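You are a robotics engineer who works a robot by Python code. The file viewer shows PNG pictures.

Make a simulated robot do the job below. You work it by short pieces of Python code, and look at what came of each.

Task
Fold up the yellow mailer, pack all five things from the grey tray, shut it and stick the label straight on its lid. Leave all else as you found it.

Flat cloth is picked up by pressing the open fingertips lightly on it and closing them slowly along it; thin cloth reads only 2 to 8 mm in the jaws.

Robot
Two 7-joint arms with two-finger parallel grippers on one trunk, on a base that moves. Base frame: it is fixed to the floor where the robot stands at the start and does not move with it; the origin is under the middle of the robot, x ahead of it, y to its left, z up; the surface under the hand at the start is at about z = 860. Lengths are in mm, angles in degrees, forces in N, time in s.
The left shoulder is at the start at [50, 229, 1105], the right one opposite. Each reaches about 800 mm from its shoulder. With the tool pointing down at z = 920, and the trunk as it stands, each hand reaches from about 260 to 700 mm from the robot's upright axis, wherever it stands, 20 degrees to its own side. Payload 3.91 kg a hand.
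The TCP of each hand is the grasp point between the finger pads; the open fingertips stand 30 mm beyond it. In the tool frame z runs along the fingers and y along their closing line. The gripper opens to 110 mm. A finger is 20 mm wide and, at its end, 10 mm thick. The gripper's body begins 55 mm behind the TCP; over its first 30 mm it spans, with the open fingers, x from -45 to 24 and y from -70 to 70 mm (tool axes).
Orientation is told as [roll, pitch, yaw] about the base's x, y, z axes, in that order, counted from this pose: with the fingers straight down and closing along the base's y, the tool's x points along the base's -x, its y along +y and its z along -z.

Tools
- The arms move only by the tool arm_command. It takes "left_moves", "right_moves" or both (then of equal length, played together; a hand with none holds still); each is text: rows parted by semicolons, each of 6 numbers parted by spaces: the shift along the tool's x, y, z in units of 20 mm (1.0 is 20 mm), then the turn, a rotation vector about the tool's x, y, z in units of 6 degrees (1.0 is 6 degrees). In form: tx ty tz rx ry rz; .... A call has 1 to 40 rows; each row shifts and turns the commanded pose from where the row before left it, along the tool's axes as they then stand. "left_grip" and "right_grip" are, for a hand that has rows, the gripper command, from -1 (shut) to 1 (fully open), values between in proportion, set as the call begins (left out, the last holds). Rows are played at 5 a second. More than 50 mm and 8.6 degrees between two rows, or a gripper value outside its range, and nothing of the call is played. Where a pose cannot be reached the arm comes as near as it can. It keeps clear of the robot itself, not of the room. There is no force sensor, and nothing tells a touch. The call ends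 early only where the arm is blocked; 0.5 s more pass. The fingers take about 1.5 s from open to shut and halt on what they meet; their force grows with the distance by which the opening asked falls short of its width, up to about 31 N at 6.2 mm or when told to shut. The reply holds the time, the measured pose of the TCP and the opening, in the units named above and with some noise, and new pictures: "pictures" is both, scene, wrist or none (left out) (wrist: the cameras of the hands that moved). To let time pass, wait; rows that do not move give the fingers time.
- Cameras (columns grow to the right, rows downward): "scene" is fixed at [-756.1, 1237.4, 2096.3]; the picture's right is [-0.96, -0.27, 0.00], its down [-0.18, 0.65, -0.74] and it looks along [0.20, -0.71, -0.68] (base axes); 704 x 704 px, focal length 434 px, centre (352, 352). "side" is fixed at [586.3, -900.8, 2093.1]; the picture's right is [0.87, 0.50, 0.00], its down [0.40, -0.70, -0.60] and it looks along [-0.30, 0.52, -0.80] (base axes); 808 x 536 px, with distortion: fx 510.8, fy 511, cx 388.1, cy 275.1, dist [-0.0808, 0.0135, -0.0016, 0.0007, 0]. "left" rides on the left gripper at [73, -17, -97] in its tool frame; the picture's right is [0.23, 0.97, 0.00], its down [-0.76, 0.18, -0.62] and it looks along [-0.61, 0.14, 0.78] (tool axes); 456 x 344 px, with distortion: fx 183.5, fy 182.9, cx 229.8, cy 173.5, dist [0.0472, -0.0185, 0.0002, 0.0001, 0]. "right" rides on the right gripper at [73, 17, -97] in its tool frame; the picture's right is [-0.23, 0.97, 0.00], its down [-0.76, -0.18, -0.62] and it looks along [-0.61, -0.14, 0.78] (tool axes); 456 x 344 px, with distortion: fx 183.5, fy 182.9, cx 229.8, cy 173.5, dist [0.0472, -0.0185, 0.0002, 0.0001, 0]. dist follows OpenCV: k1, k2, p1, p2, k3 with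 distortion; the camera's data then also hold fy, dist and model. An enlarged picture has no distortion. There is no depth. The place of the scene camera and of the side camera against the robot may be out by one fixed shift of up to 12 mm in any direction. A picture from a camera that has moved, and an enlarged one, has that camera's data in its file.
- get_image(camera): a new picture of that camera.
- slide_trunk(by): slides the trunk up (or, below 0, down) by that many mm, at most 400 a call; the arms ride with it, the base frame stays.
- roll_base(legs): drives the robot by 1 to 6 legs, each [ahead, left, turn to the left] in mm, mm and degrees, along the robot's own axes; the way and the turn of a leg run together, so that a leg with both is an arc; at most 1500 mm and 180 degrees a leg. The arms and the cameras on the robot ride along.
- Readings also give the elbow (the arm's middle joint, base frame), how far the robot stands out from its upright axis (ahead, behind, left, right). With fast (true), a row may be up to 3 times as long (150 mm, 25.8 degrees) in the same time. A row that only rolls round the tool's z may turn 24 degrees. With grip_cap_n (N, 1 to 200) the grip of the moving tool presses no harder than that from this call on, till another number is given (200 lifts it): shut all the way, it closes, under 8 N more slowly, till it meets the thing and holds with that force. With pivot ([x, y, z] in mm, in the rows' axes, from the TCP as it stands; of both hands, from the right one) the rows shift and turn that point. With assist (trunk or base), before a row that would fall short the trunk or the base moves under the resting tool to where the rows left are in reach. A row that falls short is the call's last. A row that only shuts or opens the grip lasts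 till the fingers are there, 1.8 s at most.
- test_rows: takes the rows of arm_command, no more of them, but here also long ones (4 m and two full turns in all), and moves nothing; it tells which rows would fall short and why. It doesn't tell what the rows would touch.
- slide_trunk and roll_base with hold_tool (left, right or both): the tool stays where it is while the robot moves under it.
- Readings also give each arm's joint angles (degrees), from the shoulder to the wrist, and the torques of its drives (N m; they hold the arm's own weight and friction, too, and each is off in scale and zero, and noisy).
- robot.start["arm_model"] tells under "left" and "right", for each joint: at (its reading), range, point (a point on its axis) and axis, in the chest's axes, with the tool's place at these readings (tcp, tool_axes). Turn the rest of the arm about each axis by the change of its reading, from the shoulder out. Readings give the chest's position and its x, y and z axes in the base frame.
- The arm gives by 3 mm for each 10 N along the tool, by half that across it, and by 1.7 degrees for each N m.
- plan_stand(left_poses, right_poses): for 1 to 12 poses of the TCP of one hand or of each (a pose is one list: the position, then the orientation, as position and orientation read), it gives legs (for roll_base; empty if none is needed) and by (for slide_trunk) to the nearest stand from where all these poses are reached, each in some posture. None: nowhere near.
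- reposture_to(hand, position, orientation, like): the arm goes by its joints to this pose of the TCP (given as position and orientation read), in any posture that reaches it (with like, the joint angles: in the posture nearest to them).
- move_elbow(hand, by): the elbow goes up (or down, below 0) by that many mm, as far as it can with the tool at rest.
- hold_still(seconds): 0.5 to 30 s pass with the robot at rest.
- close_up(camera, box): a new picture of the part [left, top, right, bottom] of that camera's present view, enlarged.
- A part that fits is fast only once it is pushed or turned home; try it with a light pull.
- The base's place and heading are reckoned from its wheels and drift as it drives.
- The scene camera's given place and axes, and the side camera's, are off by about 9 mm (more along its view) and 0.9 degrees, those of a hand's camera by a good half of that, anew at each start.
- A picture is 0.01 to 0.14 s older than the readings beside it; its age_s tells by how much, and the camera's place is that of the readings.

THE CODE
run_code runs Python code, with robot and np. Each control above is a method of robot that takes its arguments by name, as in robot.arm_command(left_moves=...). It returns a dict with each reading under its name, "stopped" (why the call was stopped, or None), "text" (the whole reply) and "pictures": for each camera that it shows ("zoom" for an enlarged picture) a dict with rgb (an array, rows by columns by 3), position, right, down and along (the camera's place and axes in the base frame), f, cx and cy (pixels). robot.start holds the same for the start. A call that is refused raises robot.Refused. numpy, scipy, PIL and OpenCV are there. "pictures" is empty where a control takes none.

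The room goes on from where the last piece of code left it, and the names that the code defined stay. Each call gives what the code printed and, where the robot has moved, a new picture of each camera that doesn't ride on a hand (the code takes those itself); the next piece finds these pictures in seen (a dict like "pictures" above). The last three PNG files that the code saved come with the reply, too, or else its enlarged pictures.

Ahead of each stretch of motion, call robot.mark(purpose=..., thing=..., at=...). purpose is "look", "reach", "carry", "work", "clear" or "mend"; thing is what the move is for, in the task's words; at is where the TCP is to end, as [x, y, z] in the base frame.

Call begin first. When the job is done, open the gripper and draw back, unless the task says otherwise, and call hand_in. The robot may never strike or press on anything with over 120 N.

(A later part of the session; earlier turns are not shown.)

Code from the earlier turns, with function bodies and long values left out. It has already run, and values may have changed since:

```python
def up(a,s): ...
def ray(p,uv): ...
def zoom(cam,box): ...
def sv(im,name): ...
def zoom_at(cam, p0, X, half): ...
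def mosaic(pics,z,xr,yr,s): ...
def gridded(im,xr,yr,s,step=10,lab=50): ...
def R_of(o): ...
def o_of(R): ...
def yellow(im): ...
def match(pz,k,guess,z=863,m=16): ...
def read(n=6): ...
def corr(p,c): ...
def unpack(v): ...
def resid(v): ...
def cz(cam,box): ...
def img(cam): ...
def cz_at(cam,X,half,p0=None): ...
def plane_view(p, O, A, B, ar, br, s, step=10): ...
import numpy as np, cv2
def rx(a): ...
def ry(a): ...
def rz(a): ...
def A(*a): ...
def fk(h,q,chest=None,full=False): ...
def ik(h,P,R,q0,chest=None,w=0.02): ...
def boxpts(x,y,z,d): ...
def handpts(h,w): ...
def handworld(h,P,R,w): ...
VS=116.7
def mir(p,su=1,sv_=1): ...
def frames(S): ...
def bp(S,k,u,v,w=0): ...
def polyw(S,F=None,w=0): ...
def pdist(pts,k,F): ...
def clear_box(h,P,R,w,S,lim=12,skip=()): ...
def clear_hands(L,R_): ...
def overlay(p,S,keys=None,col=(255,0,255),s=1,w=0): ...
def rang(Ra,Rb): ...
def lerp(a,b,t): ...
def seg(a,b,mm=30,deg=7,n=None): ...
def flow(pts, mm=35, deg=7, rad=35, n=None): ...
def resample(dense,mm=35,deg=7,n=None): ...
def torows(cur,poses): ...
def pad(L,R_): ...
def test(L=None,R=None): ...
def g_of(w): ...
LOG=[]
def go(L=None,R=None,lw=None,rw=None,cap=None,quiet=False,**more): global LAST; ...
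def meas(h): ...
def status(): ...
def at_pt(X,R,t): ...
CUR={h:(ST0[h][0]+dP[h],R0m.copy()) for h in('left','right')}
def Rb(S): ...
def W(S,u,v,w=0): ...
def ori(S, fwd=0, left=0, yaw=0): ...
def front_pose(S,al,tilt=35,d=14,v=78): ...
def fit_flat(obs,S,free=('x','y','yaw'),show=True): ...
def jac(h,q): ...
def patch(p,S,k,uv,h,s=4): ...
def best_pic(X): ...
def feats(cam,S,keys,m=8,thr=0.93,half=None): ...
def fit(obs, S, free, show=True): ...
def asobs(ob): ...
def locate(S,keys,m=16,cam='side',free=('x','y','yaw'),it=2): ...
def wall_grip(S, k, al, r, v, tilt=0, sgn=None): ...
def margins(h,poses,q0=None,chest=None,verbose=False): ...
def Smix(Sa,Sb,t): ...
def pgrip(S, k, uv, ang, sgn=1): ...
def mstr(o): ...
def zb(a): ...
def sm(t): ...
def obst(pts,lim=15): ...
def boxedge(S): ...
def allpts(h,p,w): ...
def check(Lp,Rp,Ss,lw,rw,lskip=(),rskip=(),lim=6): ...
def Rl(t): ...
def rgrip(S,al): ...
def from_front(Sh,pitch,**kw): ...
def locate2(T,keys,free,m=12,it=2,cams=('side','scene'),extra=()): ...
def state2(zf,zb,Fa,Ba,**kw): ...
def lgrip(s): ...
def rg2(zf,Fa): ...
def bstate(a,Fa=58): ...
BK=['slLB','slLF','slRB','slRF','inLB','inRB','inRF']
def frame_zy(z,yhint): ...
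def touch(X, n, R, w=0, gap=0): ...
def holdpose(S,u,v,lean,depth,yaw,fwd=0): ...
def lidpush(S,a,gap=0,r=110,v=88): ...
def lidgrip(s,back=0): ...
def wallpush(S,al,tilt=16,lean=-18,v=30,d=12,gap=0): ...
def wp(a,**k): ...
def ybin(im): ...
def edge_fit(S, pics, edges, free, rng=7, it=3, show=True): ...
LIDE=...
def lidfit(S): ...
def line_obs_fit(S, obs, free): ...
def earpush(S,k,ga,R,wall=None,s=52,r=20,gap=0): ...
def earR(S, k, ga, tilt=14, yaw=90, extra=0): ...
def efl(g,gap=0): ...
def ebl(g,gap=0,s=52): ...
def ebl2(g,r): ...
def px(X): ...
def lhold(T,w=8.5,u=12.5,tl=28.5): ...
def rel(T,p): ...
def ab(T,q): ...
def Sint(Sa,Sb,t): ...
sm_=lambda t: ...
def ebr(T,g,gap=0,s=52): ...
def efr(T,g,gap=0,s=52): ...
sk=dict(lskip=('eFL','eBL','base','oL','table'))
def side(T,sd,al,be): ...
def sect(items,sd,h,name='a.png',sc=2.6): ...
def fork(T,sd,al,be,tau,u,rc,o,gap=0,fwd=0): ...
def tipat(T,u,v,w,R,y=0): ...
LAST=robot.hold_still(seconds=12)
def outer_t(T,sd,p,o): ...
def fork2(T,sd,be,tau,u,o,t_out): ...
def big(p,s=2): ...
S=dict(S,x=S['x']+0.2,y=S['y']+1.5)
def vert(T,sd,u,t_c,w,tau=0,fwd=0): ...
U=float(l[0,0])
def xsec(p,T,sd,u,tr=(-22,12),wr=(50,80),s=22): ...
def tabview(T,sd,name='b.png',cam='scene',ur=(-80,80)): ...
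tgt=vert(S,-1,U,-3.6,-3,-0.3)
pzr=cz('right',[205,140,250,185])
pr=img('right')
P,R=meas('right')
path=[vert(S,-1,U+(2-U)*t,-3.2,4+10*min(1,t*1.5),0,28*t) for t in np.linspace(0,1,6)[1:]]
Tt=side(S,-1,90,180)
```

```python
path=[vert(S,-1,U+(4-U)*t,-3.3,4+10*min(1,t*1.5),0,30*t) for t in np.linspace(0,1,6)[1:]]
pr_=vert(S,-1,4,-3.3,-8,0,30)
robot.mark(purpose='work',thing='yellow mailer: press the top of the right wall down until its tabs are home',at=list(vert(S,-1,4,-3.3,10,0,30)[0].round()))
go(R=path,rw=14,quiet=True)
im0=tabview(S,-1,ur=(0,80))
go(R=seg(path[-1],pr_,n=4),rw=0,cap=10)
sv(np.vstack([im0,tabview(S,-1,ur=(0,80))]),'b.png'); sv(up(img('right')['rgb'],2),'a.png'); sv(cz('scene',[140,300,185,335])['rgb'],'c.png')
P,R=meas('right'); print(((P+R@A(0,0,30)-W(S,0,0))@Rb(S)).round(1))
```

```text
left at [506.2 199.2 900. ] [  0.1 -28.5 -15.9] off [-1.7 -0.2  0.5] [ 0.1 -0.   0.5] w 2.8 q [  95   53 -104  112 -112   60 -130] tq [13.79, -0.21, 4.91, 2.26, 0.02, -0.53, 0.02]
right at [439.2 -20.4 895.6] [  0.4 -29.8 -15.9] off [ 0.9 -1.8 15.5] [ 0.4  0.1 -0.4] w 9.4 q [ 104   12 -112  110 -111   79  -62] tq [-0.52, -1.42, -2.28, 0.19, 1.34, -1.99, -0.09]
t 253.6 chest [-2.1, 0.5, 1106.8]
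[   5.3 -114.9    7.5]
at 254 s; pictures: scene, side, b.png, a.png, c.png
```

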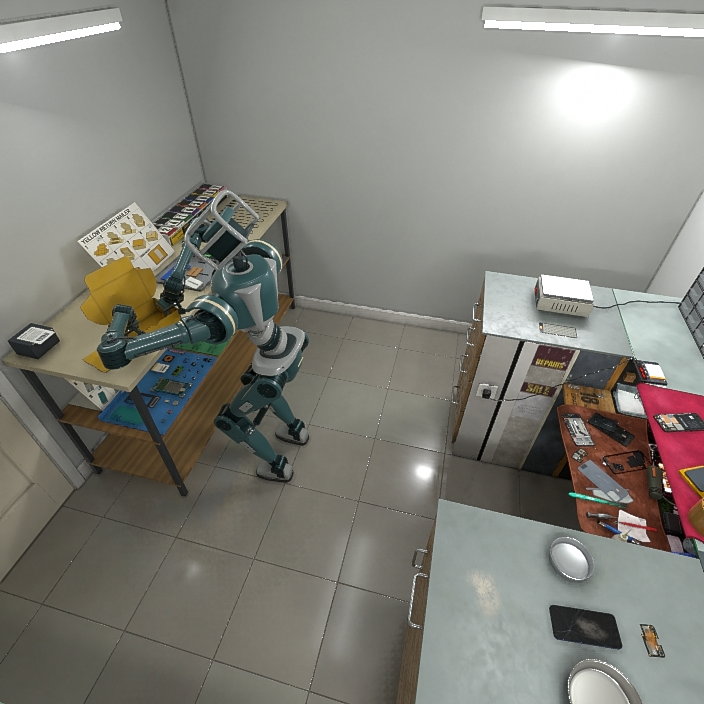

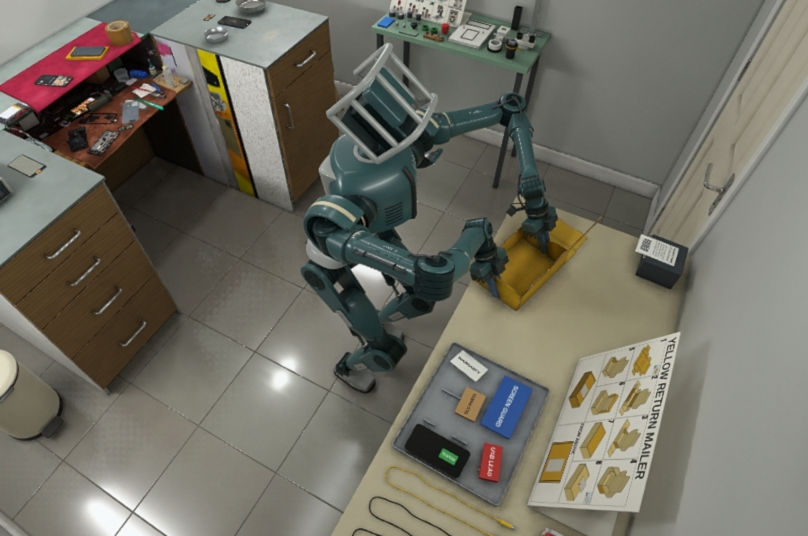

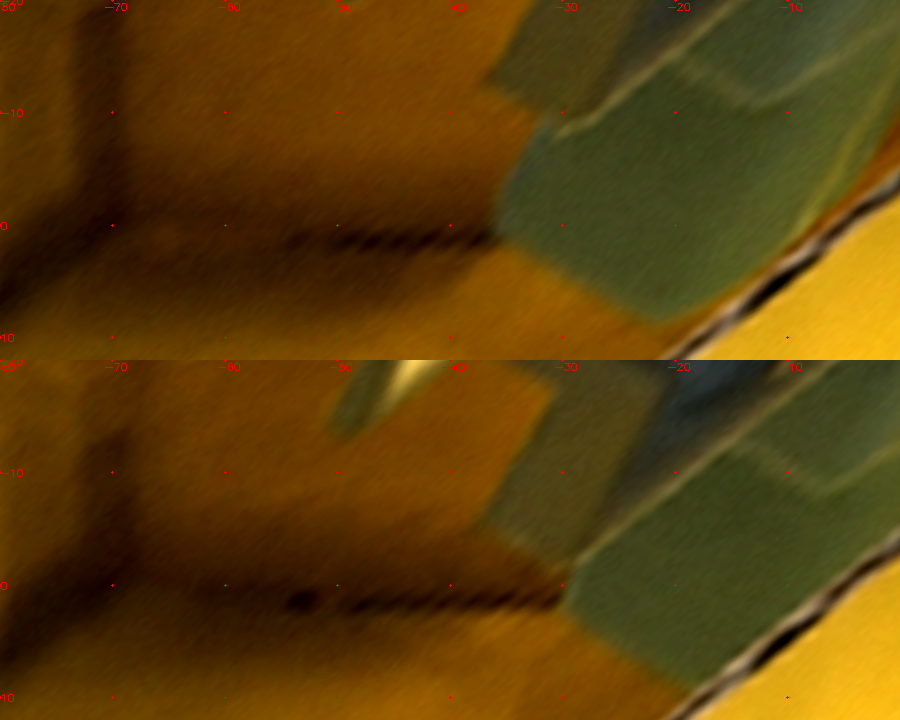

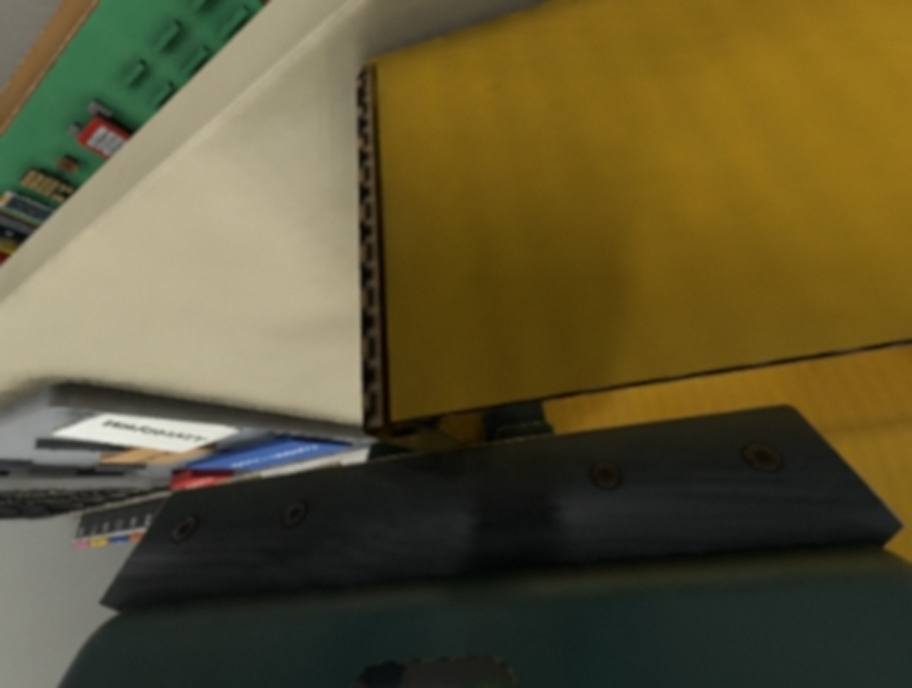

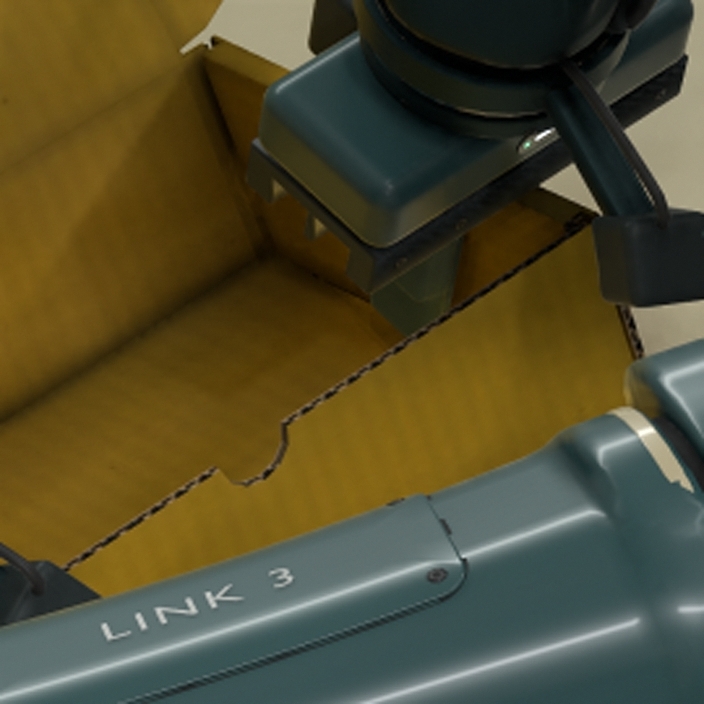

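```python
pzr=cz('right',[175,190,255,240]); im=up(pzr['rgb'],2); sv(np.clip(im.astype(float)*1.8,0,255).astype(np.uint8),'a.png')
ps=cz('scene',[150,313,168,328]); sv(np.clip(ps['rgb'].astype(float)*2,0,255).astype(np.uint8),'b.png')
sv(cz('side',[475,260,525,310])['rgb'],'c.png')
```

```text
at 254 s; pictures: a.png, b.png, c.png
```

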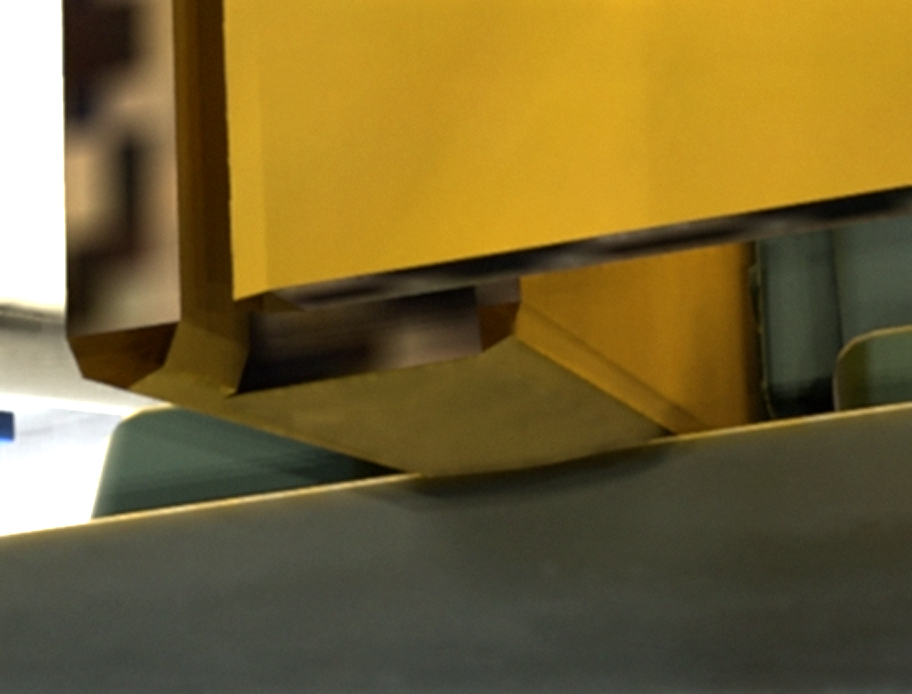

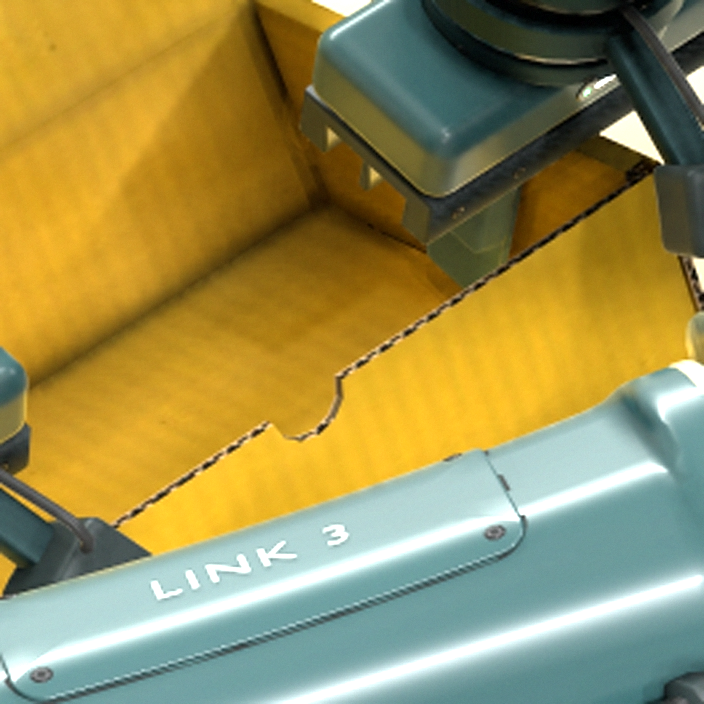

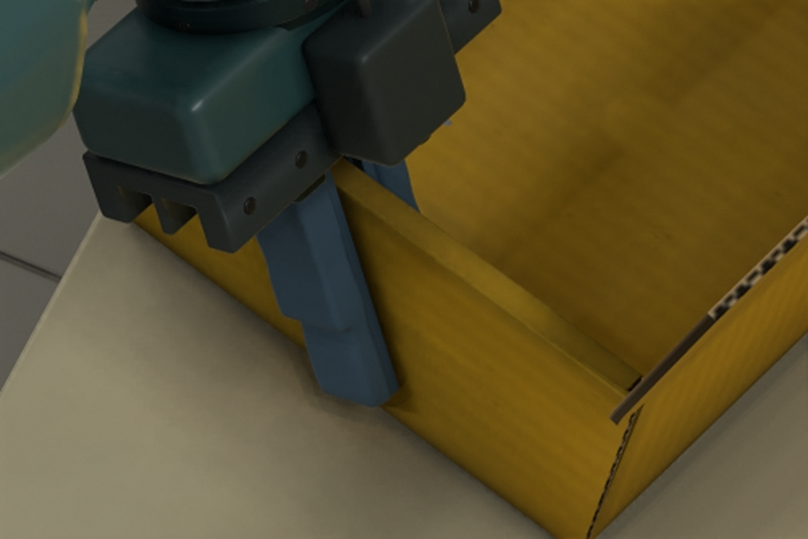

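```python
pa=cz('side',[440,200,600,330]); pb=cz('scene',[70,258,200,388])
S=side(S,-1,90,180)
EDG3=[e for e in LIDE if e[0] not in ('eBL','eBR')]+[('iL',5,6),('iL',10,11),('oL',2,3)]
S=edge_fit(S,[pa,pb],EDG3,('x','y','yaw','B'),rng=5,it=3)
Pm,Rm=meas('right'); print(rel(S,(Pm,Rm))[0], np.round(o_of(Rm),1))
c=CUR['right']; hold=(A(c[0][0],c[0][1],Pm[2]+0.5),c[1]); HR=rel(S,hold); HL=rel(S,CUR['left'])
S3=dict(S,x=470,y=15,yaw=20)
O=52
f0=fork(S,1,0,0,58,-46,55,O,gap=7)[0]
l0=CUR['left']; l1=(l0[0]-l0[1]@A(0,0,45)+A(0,0,32),l0[1])
a1=tipat(S,-38,175,88,ori(S,14,-16,0))
a2=tipat(S,-50,285,28,ori(S,-2,-46,0),y=-(O/2+5))
a3=(f0[0]+Rb(S)@A(-2,36,2),f0[1])
up_=seg(l0,l1,n=3)
N=15
Lrel=[rel(S,p) for p in flow([l1,a1,a2,a3,f0],mm=30,deg=7.5,rad=20,n=N)]; N=len(Lrel)
Ss=[Sint(S,S3,sm_(min(1,(i+1)/(N-2)))) for i in range(N)]
Lp=[ab(T,q) for T,q in zip(Ss,Lrel)]; Rp_=[ab(T,HR) for T in Ss]
Rup=seg(c,hold,n=3)
rsk=('oR','sR','iR','eFR','eBR','base','table','F')
check(up_,Rup,S,30,9,rskip=rsk,lim=6); print('move',N)
check(Lp,Rp_,Ss,O,9,rskip=rsk,lim=10)
print(mstr(margins('left',up_+Lp))); print(mstr(margins('right',Rp_)))
print(max(rang(a[1],b[1]) for a,b in zip(Lp[:-1],Lp[1:])),max(np.linalg.norm(a[0]-b[0]) for a,b in zip(Lp[:-1],Lp[1:])))
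r=test(L=up_+Lp,R=Rup+Rp_)
```

```text
{'x': 478.4, 'y': 89.9, 'yaw': -15.7, 'B': 87.0} n 65 rms 1.29
[  -7.96 -116.78   33.5 ] [  0.4 -29.8 -15.9]
move 15
8 [('l', [], [('table', np.float64(9.0))])]
9 [('l', [], [('table', np.float64(-3.0))])]
14 [('l', [('f-', 'iL', 4.2)], [('table', np.float64(3.3))])]
0/j4:29 0/j4:27 0/j4:26 0/j4:29 0/j7:29 0/j7:27 0/j7:26 0/j7:26 0/j7:26 0/j7:26 0/j7:25 0/j7:22 0/j7:18 0/j7:11 0/j7:2 0/j7:1 16/j7:1 17/j3:1 | [ 114.   98. -146.  123.  -50.   34. -171.]
0/j4:33 0/j4:32 0/j4:31 0/j4:30 0/j4:30 0/j4:29 0/j4:29 0/j3:29 0/j3:28 0/j3:28 0/j3:27 0/j3:27 0/j3:27 0/j3:27 0/j3:27 | [ 107.   34. -119.  111. -113.   52. -112.]
6.135632999049263 25.396292489079666
every row is in reach
at 254 s; pictures: scene, side, 950_zoom.png, 951_zoom.png
```

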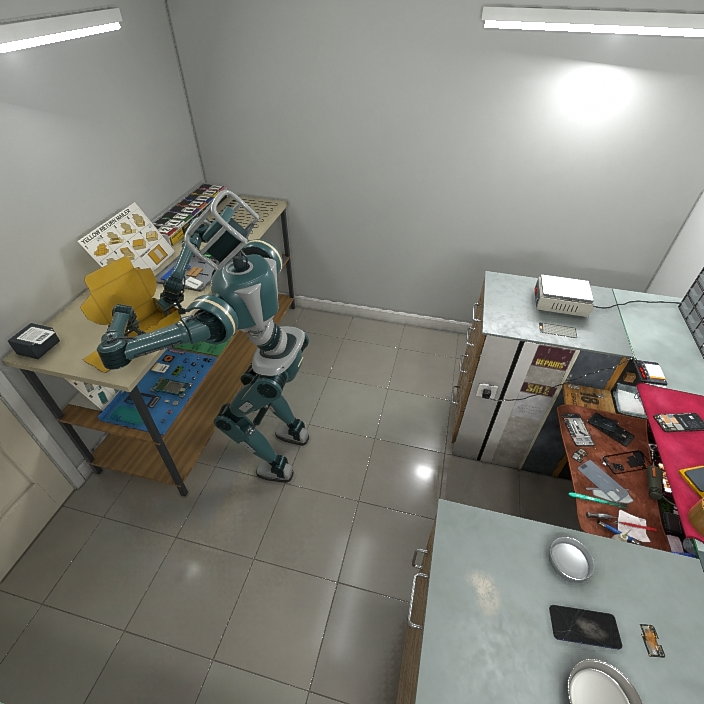

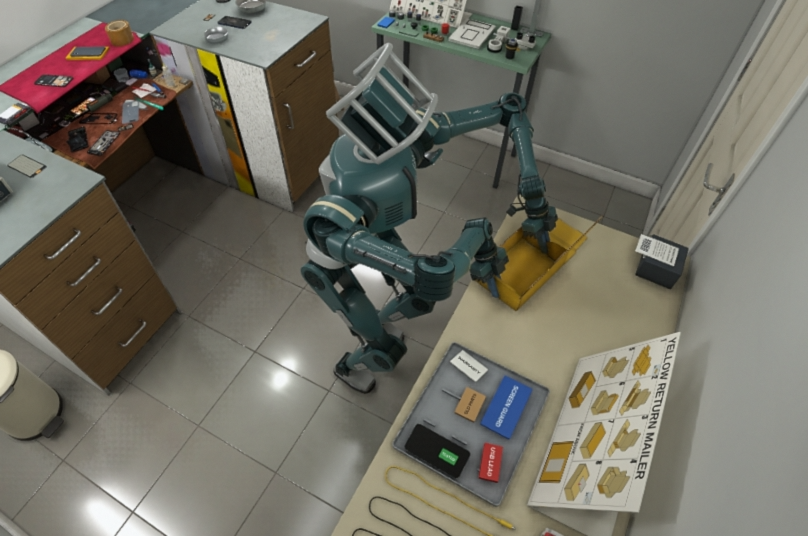

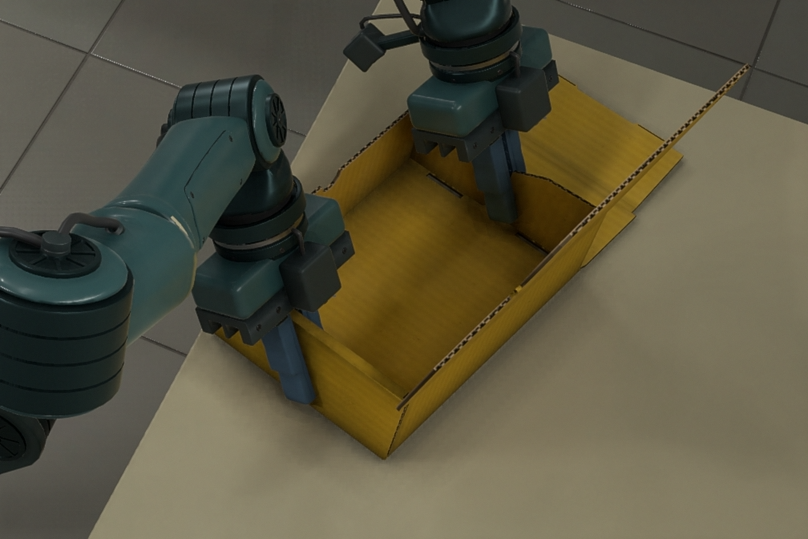

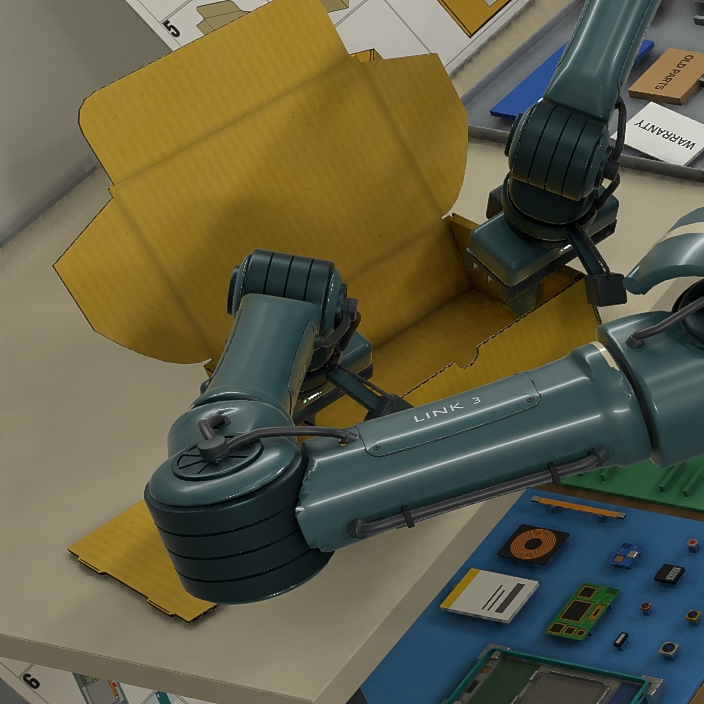

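```python
S3=dict(S,x=464,y=-20,yaw=20)
a1=tipat(S,-36,170,95,ori(S,14,-14,0))
a15=tipat(S,-46,245,72,ori(S,3,-38,0),y=-(O/2+5))
a2=tipat(S,-50,290,26,ori(S,-2,-50,0),y=-(O/2+5))
Lrel=[rel(S,p) for p in flow([l1,a1,a15,a2,a3,f0],mm=30,deg=7.5,rad=20,n=18)]; N=len(Lrel)
Ss=[Sint(S,S3,sm_(min(1,(i+1)/(N-5)))) for i in range(N)]
Lp=[ab(T,q) for T,q in zip(Ss,Lrel)]; Rp_=[ab(T,HR) for T in Ss]
check(Lp,Rp_,Ss,O,9,rskip=rsk,lim=12)
print(mstr(margins('left',up_+Lp))); print(mstr(margins('right',Rp_)))
print(max(rang(a[1],b[1]) for a,b in zip(Lp[:-1],Lp[1:])),max(np.linalg.norm(a[0]-b[0]) for a,b in zip(Lp[:-1],Lp[1:])))
keysL=[(0,0,58,-46,55,0),(8,0,58,-45,55,-2),(17,0,57,-42,55,-5),(27,0,55,-37,54,-8),(38,0,54,-31,53,-9),(49,0,52,-25,52,-8),(60,0,50,-19,50,-5),(70,0,48,-14,49,-2),(80,0,46,-9,48,1),(89,0,45,-5,47,4),
      (90,13,44,-2,46,7),(90,28,42,0,46,10),(90,43,41,2,45,13),(90,58,39,3,45,15),(90,73,36,4,45,17),(90,87,32,4,45,19)]
rollL=[fork(S3,1,*k[:5],62,fwd=k[5]) for k in keysL]
r=test(L=up_+Lp+[p for p,_ in rollL],R=Rup+Rp_)
```

```text
17 [('l', [('f-', 'iL', 4.2)], [])]
0/j4:29 0/j4:27 0/j4:26 0/j4:29 0/j4:31 0/j7:31 0/j4:32 0/j4:30 0/j4:27 0/j4:24 0/j4:20 0/j4:16 0/j4:12 0/j4:10 0/j4:9 0/j4:11 0/j7:10 0/j7:1 4/j3:1 13/j3:1 13/j7:1 | [ 109.   93. -146.  127.  -48.   25. -171.]
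0/j4:33 0/j4:32 0/j4:30 0/j4:29 0/j4:28 0/j4:27 0/j4:27 0/j4:27 0/j3:27 0/j3:26 0/j3:25 0/j3:25 0/j3:25 0/j3:25 0/j3:25 0/j3:25 0/j3:25 0/j3:25 | [ 109.   40. -122.  115. -113.   50. -115.]
5.620683473160755 22.677253092676636
every row is in reach
at 254 s; pictures: scene, side
```

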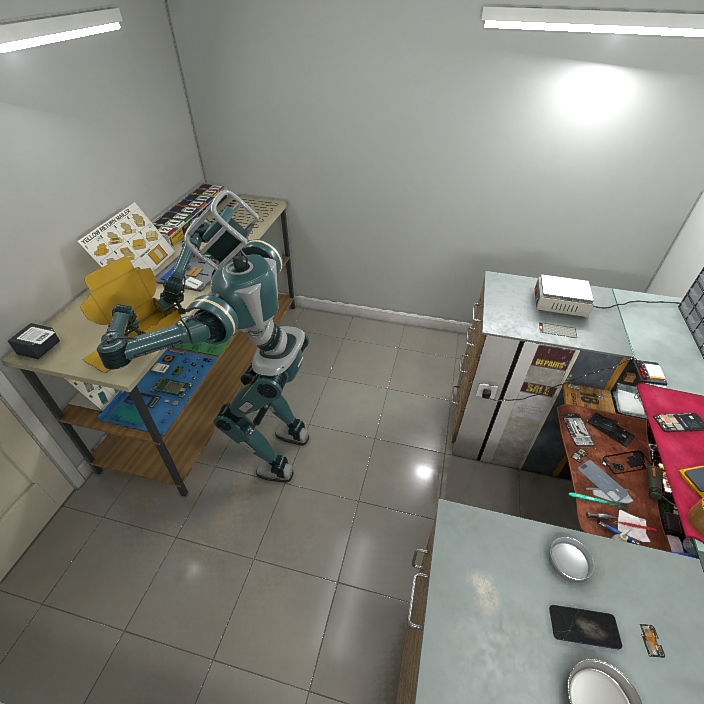

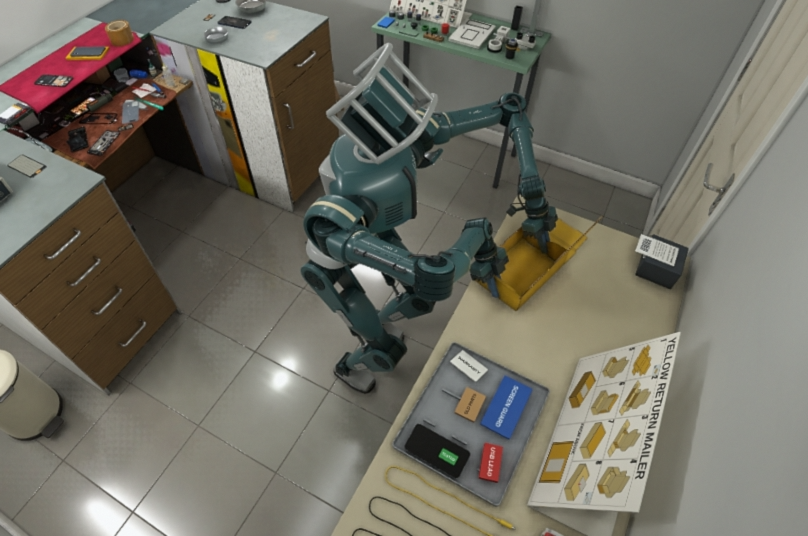

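```python
O=62
f0=fork(S,1,0,0,58,-46,55,O,gap=7)[0]
a15=tipat(S,-46,245,78,ori(S,3,-38,0),y=-(O/2+5))
a2=tipat(S,-50,290,28,ori(S,-2,-50,0),y=-(O/2+5))
a3=(f0[0]+Rb(S)@A(-2,36,2),f0[1])
Lrel=[rel(S,p) for p in flow([l1,a1,a15,a2,a3,f0],mm=30,deg=7.5,rad=20,n=18)]; N=len(Lrel)
Ss=[Sint(S,S3,sm_(min(1,(i+1)/(N-5)))) for i in range(N)]
Lp=[ab(T,q) for T,q in zip(Ss,Lrel)]; Rp_=[ab(T,HR) for T in Ss]
check(Lp,Rp_,Ss,O,9,rskip=rsk,lim=10)
robot.mark(purpose='carry',thing='yellow mailer: turn it so the left flap overhangs the table edge',at=list(Rp_[-1][0].round()))
go(L=up_+Lp,R=Rup+Rp_,lw=O,rw=0,cap=200)
S=dict(S3)
p1=cz('side',[420,170,620,370]); p2=cz('scene',[60,250,210,400]); pl=img('left')
sv(overlay(p1,S),'a.png'); sv(overlay(p2,S),'b.png'); sv(overlay(pl,S,s=2),'c.png')
```

```text
17 [('l', [('f-', 'iL', 4.2)], [])]
left at [319.7 240.7 821.9] [-58.1   0.   19.9] off [-0.3 -0.3  0.6] [-0.1 -0.  -0.1] w 61.8 q [ -24   39   16  123  -86   72 -154] tq [3.59, 6.89, 3.0, 6.92, 0.93, -0.46, 0.1]
right at [ 494.4 -132.   896.3] [  0.1 -29.5  20. ] off [-0.3 -0.5  0.2] [-0.1  0.5 -0.3] w 8.7 q [ 110   40 -122  114 -112   50 -116] tq [11.15, -1.17, 5.96, -1.48, -0.45, -0.23, 0.05]
t 260.2 chest [0.5, 0.9, 1105.4]
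at 260 s; pictures: scene, side, a.png, b.png, c.png
```

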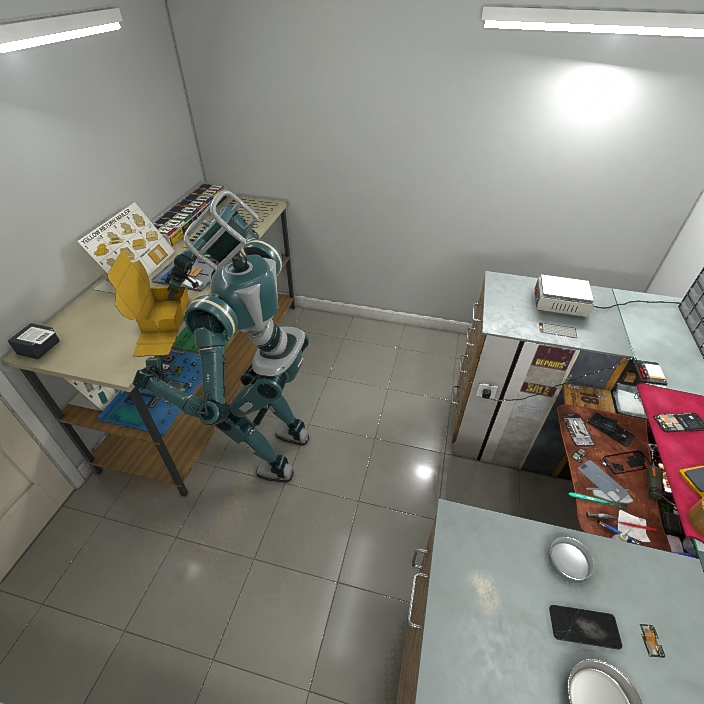

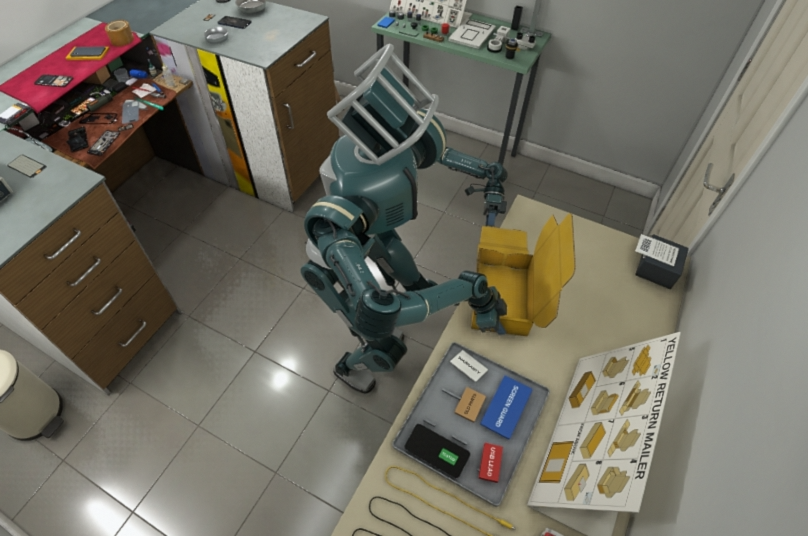

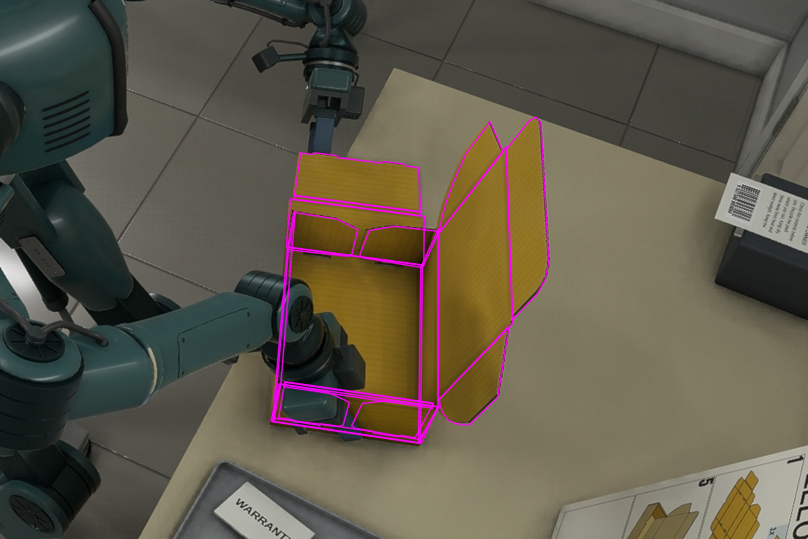

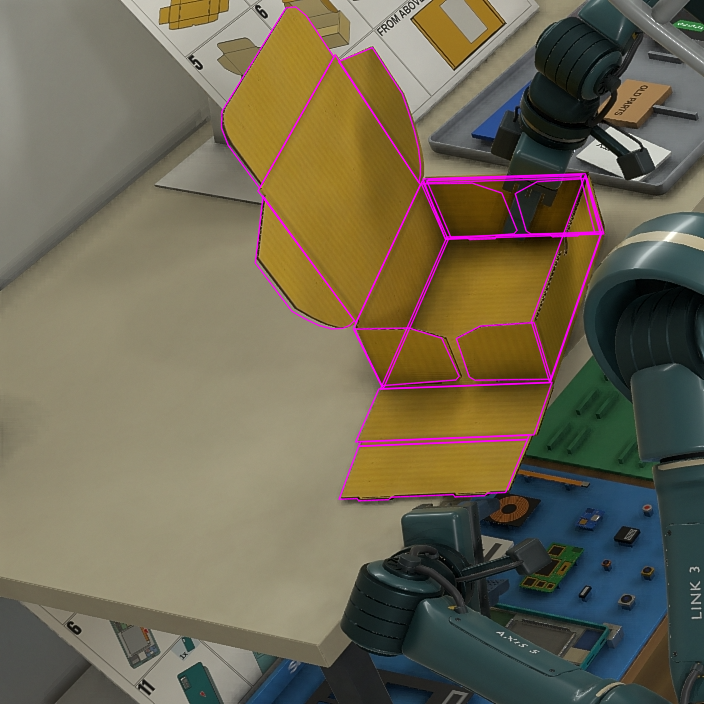

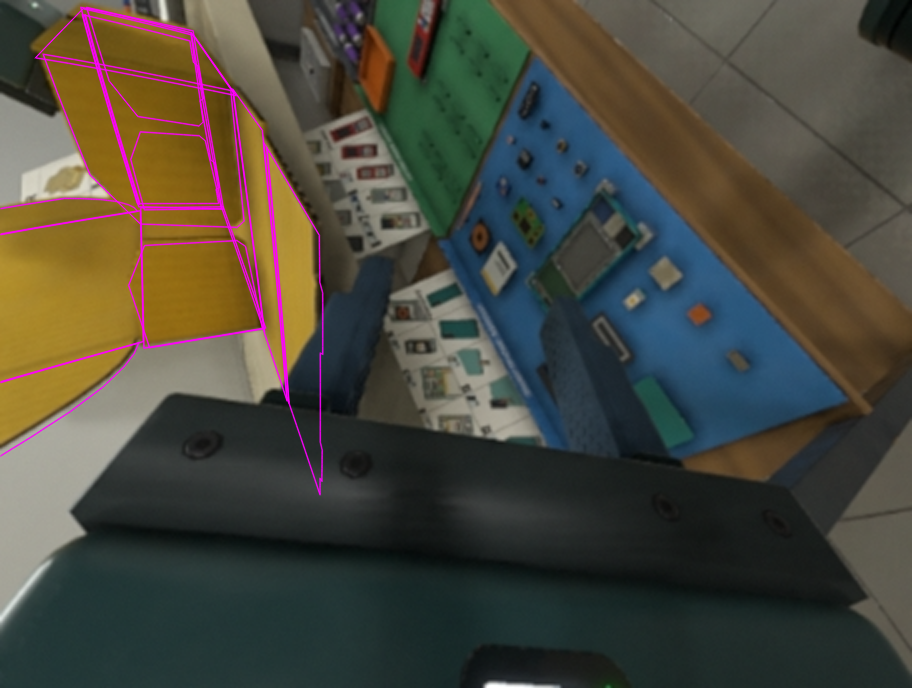

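```python
pa=cz('side',[465,200,590,345]); pb=cz('scene',[100,245,200,365])
EDG4=[e for e in LIDE if e[0] not in ('eBL','eBR')]+[('iL',5,6),('iL',10,11),('iL',0,1),('oL',2,3),('oL',0,1)]
S=edge_fit(S,[pa,pb],EDG4,('x','y','yaw','B'),rng=5,it=3)
S=locate(S,BK,m=6,it=1)
print(LAST['left_elbow'], rel(S,meas('right'))[0], rel(S,CUR['right'])[0])
rollL=[fork(S,1,*k[:5],62,fwd=k[5]) for k in keysL]
for (p,T_),k in zip(rollL[8:],keysL[8:]):
    l=(np.array([p[0]+p[1]@A(0,y,30) for y in (-O/2,O/2)])-W(S,0,0))@Rb(S); print(k,'inner pad tip',(l[0,1]-VS).round(1),l[0,2].round(1),'outer',(l[1,1]-VS).round(1),l[1,2].round(1))
check([p for p,_ in rollL],None,[T_ for _,T_ in rollL],62,9,lskip=('iL',),rskip=rsk,lim=6)
q=np.array(LAST['left_joint angles'])
for p,_ in rollL[::3]:
    q,e=ik('left',*p,q); P_,R_,pts=fk('left',q,full=True); print(q.round(),round(e,1),'elbow',pts[3].round(),'wrist',pts[5].round())
r=test(L=[p for p,_ in rollL])
```

```text
{'x': 462.3, 'y': -20.6, 'yaw': 20.0, 'B': 86.9} n 136 rms 1.02
{'x': 462.6, 'y': -20.9, 'yaw': 20.1} n 3 res [0.3 0.1 0.4]
[-30.7, 426.7, 882.3] [  -8.32 -115.23   34.2 ] [  -7.89 -114.85   34.  ]
(80, 0, 46, -9, 48, 1) inner pad tip 31.0 118.3 outer 74.0 73.7
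(89, 0, 45, -5, 47, 4) inner pad tip 11.3 120.1 outer 55.1 76.3
(90, 13, 44, -2, 46, 7) inner pad tip -2.3 119.3 outer 42.3 76.2
(90, 28, 42, 0, 46, 10) inner pad tip -15.1 116.2 outer 31.0 74.7
(90, 43, 41, 2, 45, 13) inner pad tip -26.0 108.9 outer 20.8 68.2
(90, 58, 39, 3, 45, 15) inner pad tip -34.7 100.7 outer 13.5 61.7
(90, 73, 36, 4, 45, 17) inner pad tip -40.8 91.5 outer 9.3 55.0
(90, 87, 32, 4, 45, 19) inner pad tip -44.5 81.6 outer 8.1 48.8
15 [('l', [('f+', 'oL', 4.9)], [])]
[ -25.   40.   17.  125.  -86.   72. -153.] 0.0 elbow [-32. 431. 883.] wrist [263. 391. 929.]
[ -11.   50.   13.  125.  -77.   79. -139.] 0.0 elbow [ 34. 471. 910.] wrist [ 306.  388. 1008.]
[  14.   51.   -1.  128.  -84.   83. -118.] 0.0 elbow [119. 469. 919.] wrist [ 333.  334. 1082.]
[  32.   41.  -17.  131. -103.   88. -101.] 0.0 elbow [194. 430. 915.] wrist [ 339.  259. 1115.]
[  38.   35.  -28.  133. -121.   92.  -93.] 0.0 elbow [225. 399. 911.] wrist [ 330.  202. 1112.]
[  43.   30.  -39.  132. -133.   99.  -89.] 0.0 elbow [251. 373. 915.] wrist [ 327.  152. 1104.]
every row is in reach
at 260 s; pictures: scene, side, 968_zoom.png, 969_zoom.png, 970_zoom.png
```

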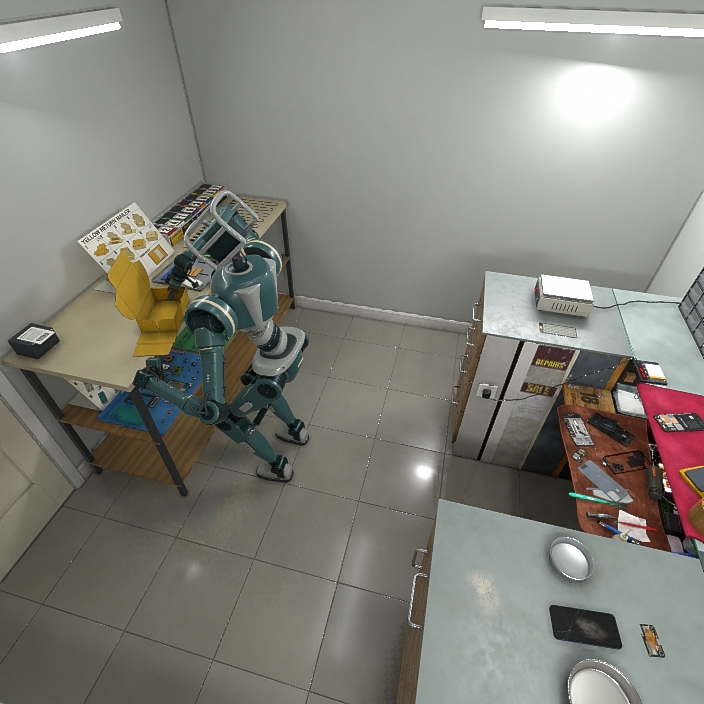

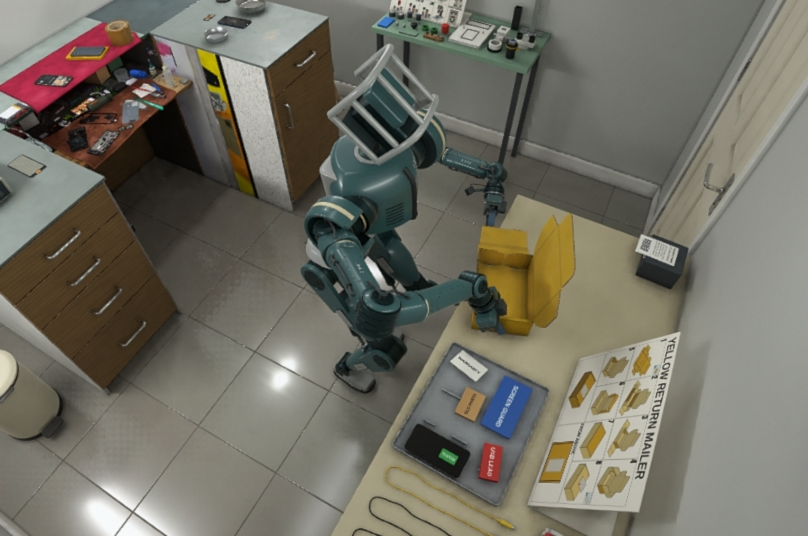

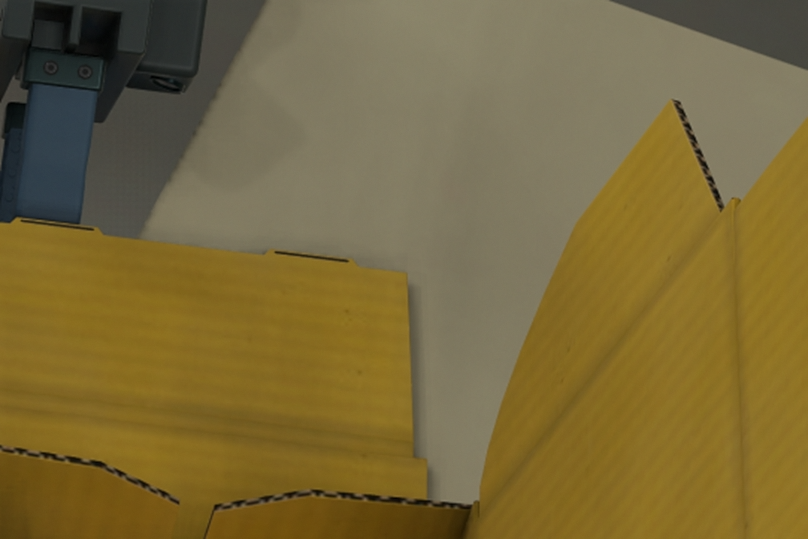

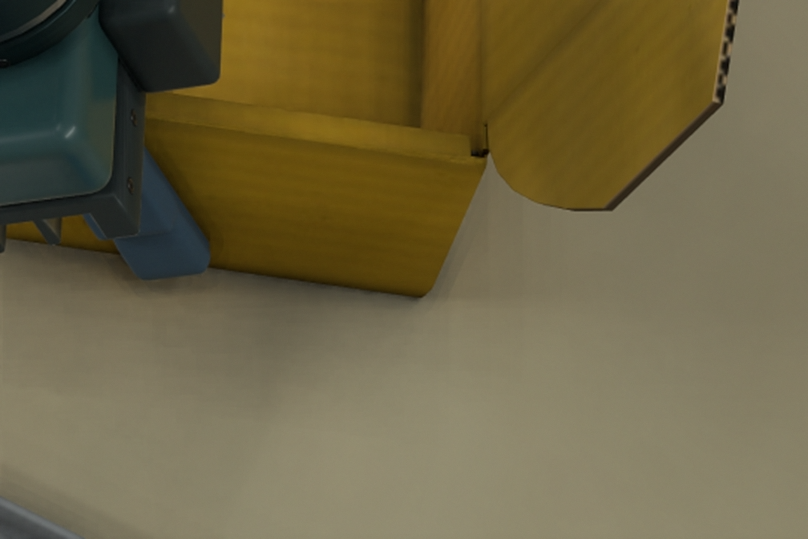

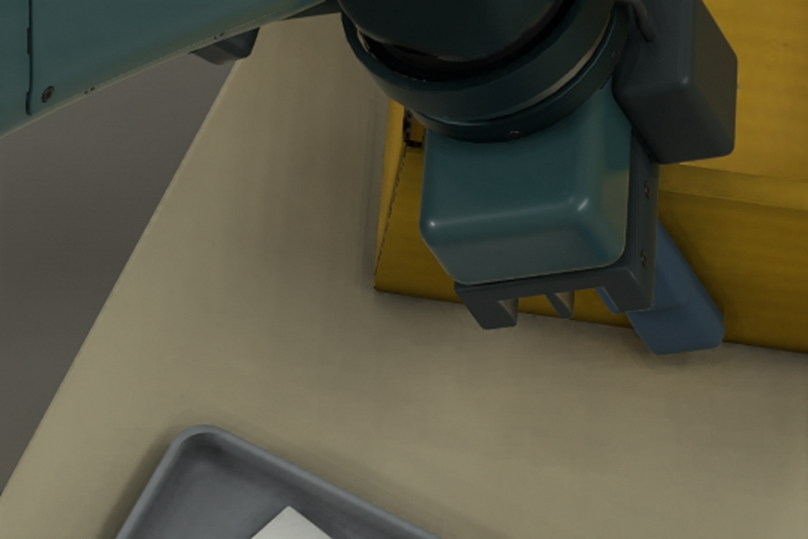

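```python
robot.mark(purpose='work',thing='yellow mailer: raise the left side wall and turn its inner half over',at=list(rollL[-1][0][0].round()))
go(L=[p for p,_ in rollL])
T=rollL[-1][1]
pa=cz('side',[450,200,590,345]); pb=cz('scene',[100,265,200,365]); pl=img('left')
sv(overlay(pa,T,w=-3),'a.png'); sv(overlay(pb,T,w=-3),'b.png'); sv(overlay(pl,T,s=2,w=-3,keys=['oL','sL','iL','F','base']),'c.png'); print(LAST['left_elbow'])
```

```text
left at [417.8  85.4 950.3] [-33.5 -16.1  30.7] off [-0.4  1.7 -1. ] [ 0.  -0.1  0.2] w 61.8 q [  48   35  -44  131 -130   94  -84] tq [11.6, 1.74, 2.99, 2.04, -0.54, 0.01, 0.11]
right at [ 494.4 -132.3  896.2] [  0.1 -29.6  19.9] off [-0.3 -0.8  0.1] [-0.1  0.4 -0.4] w 8.7 q [ 110   40 -122  114 -112   50 -116] tq [10.83, -1.91, 6.08, -0.71, -0.26, -0.61, -0.16]
t 263.8 chest [0.4, 0.9, 1105.4]
[251.4, 394.8, 941.2]
at 264 s; pictures: scene, side, a.png, b.png, c.png
```

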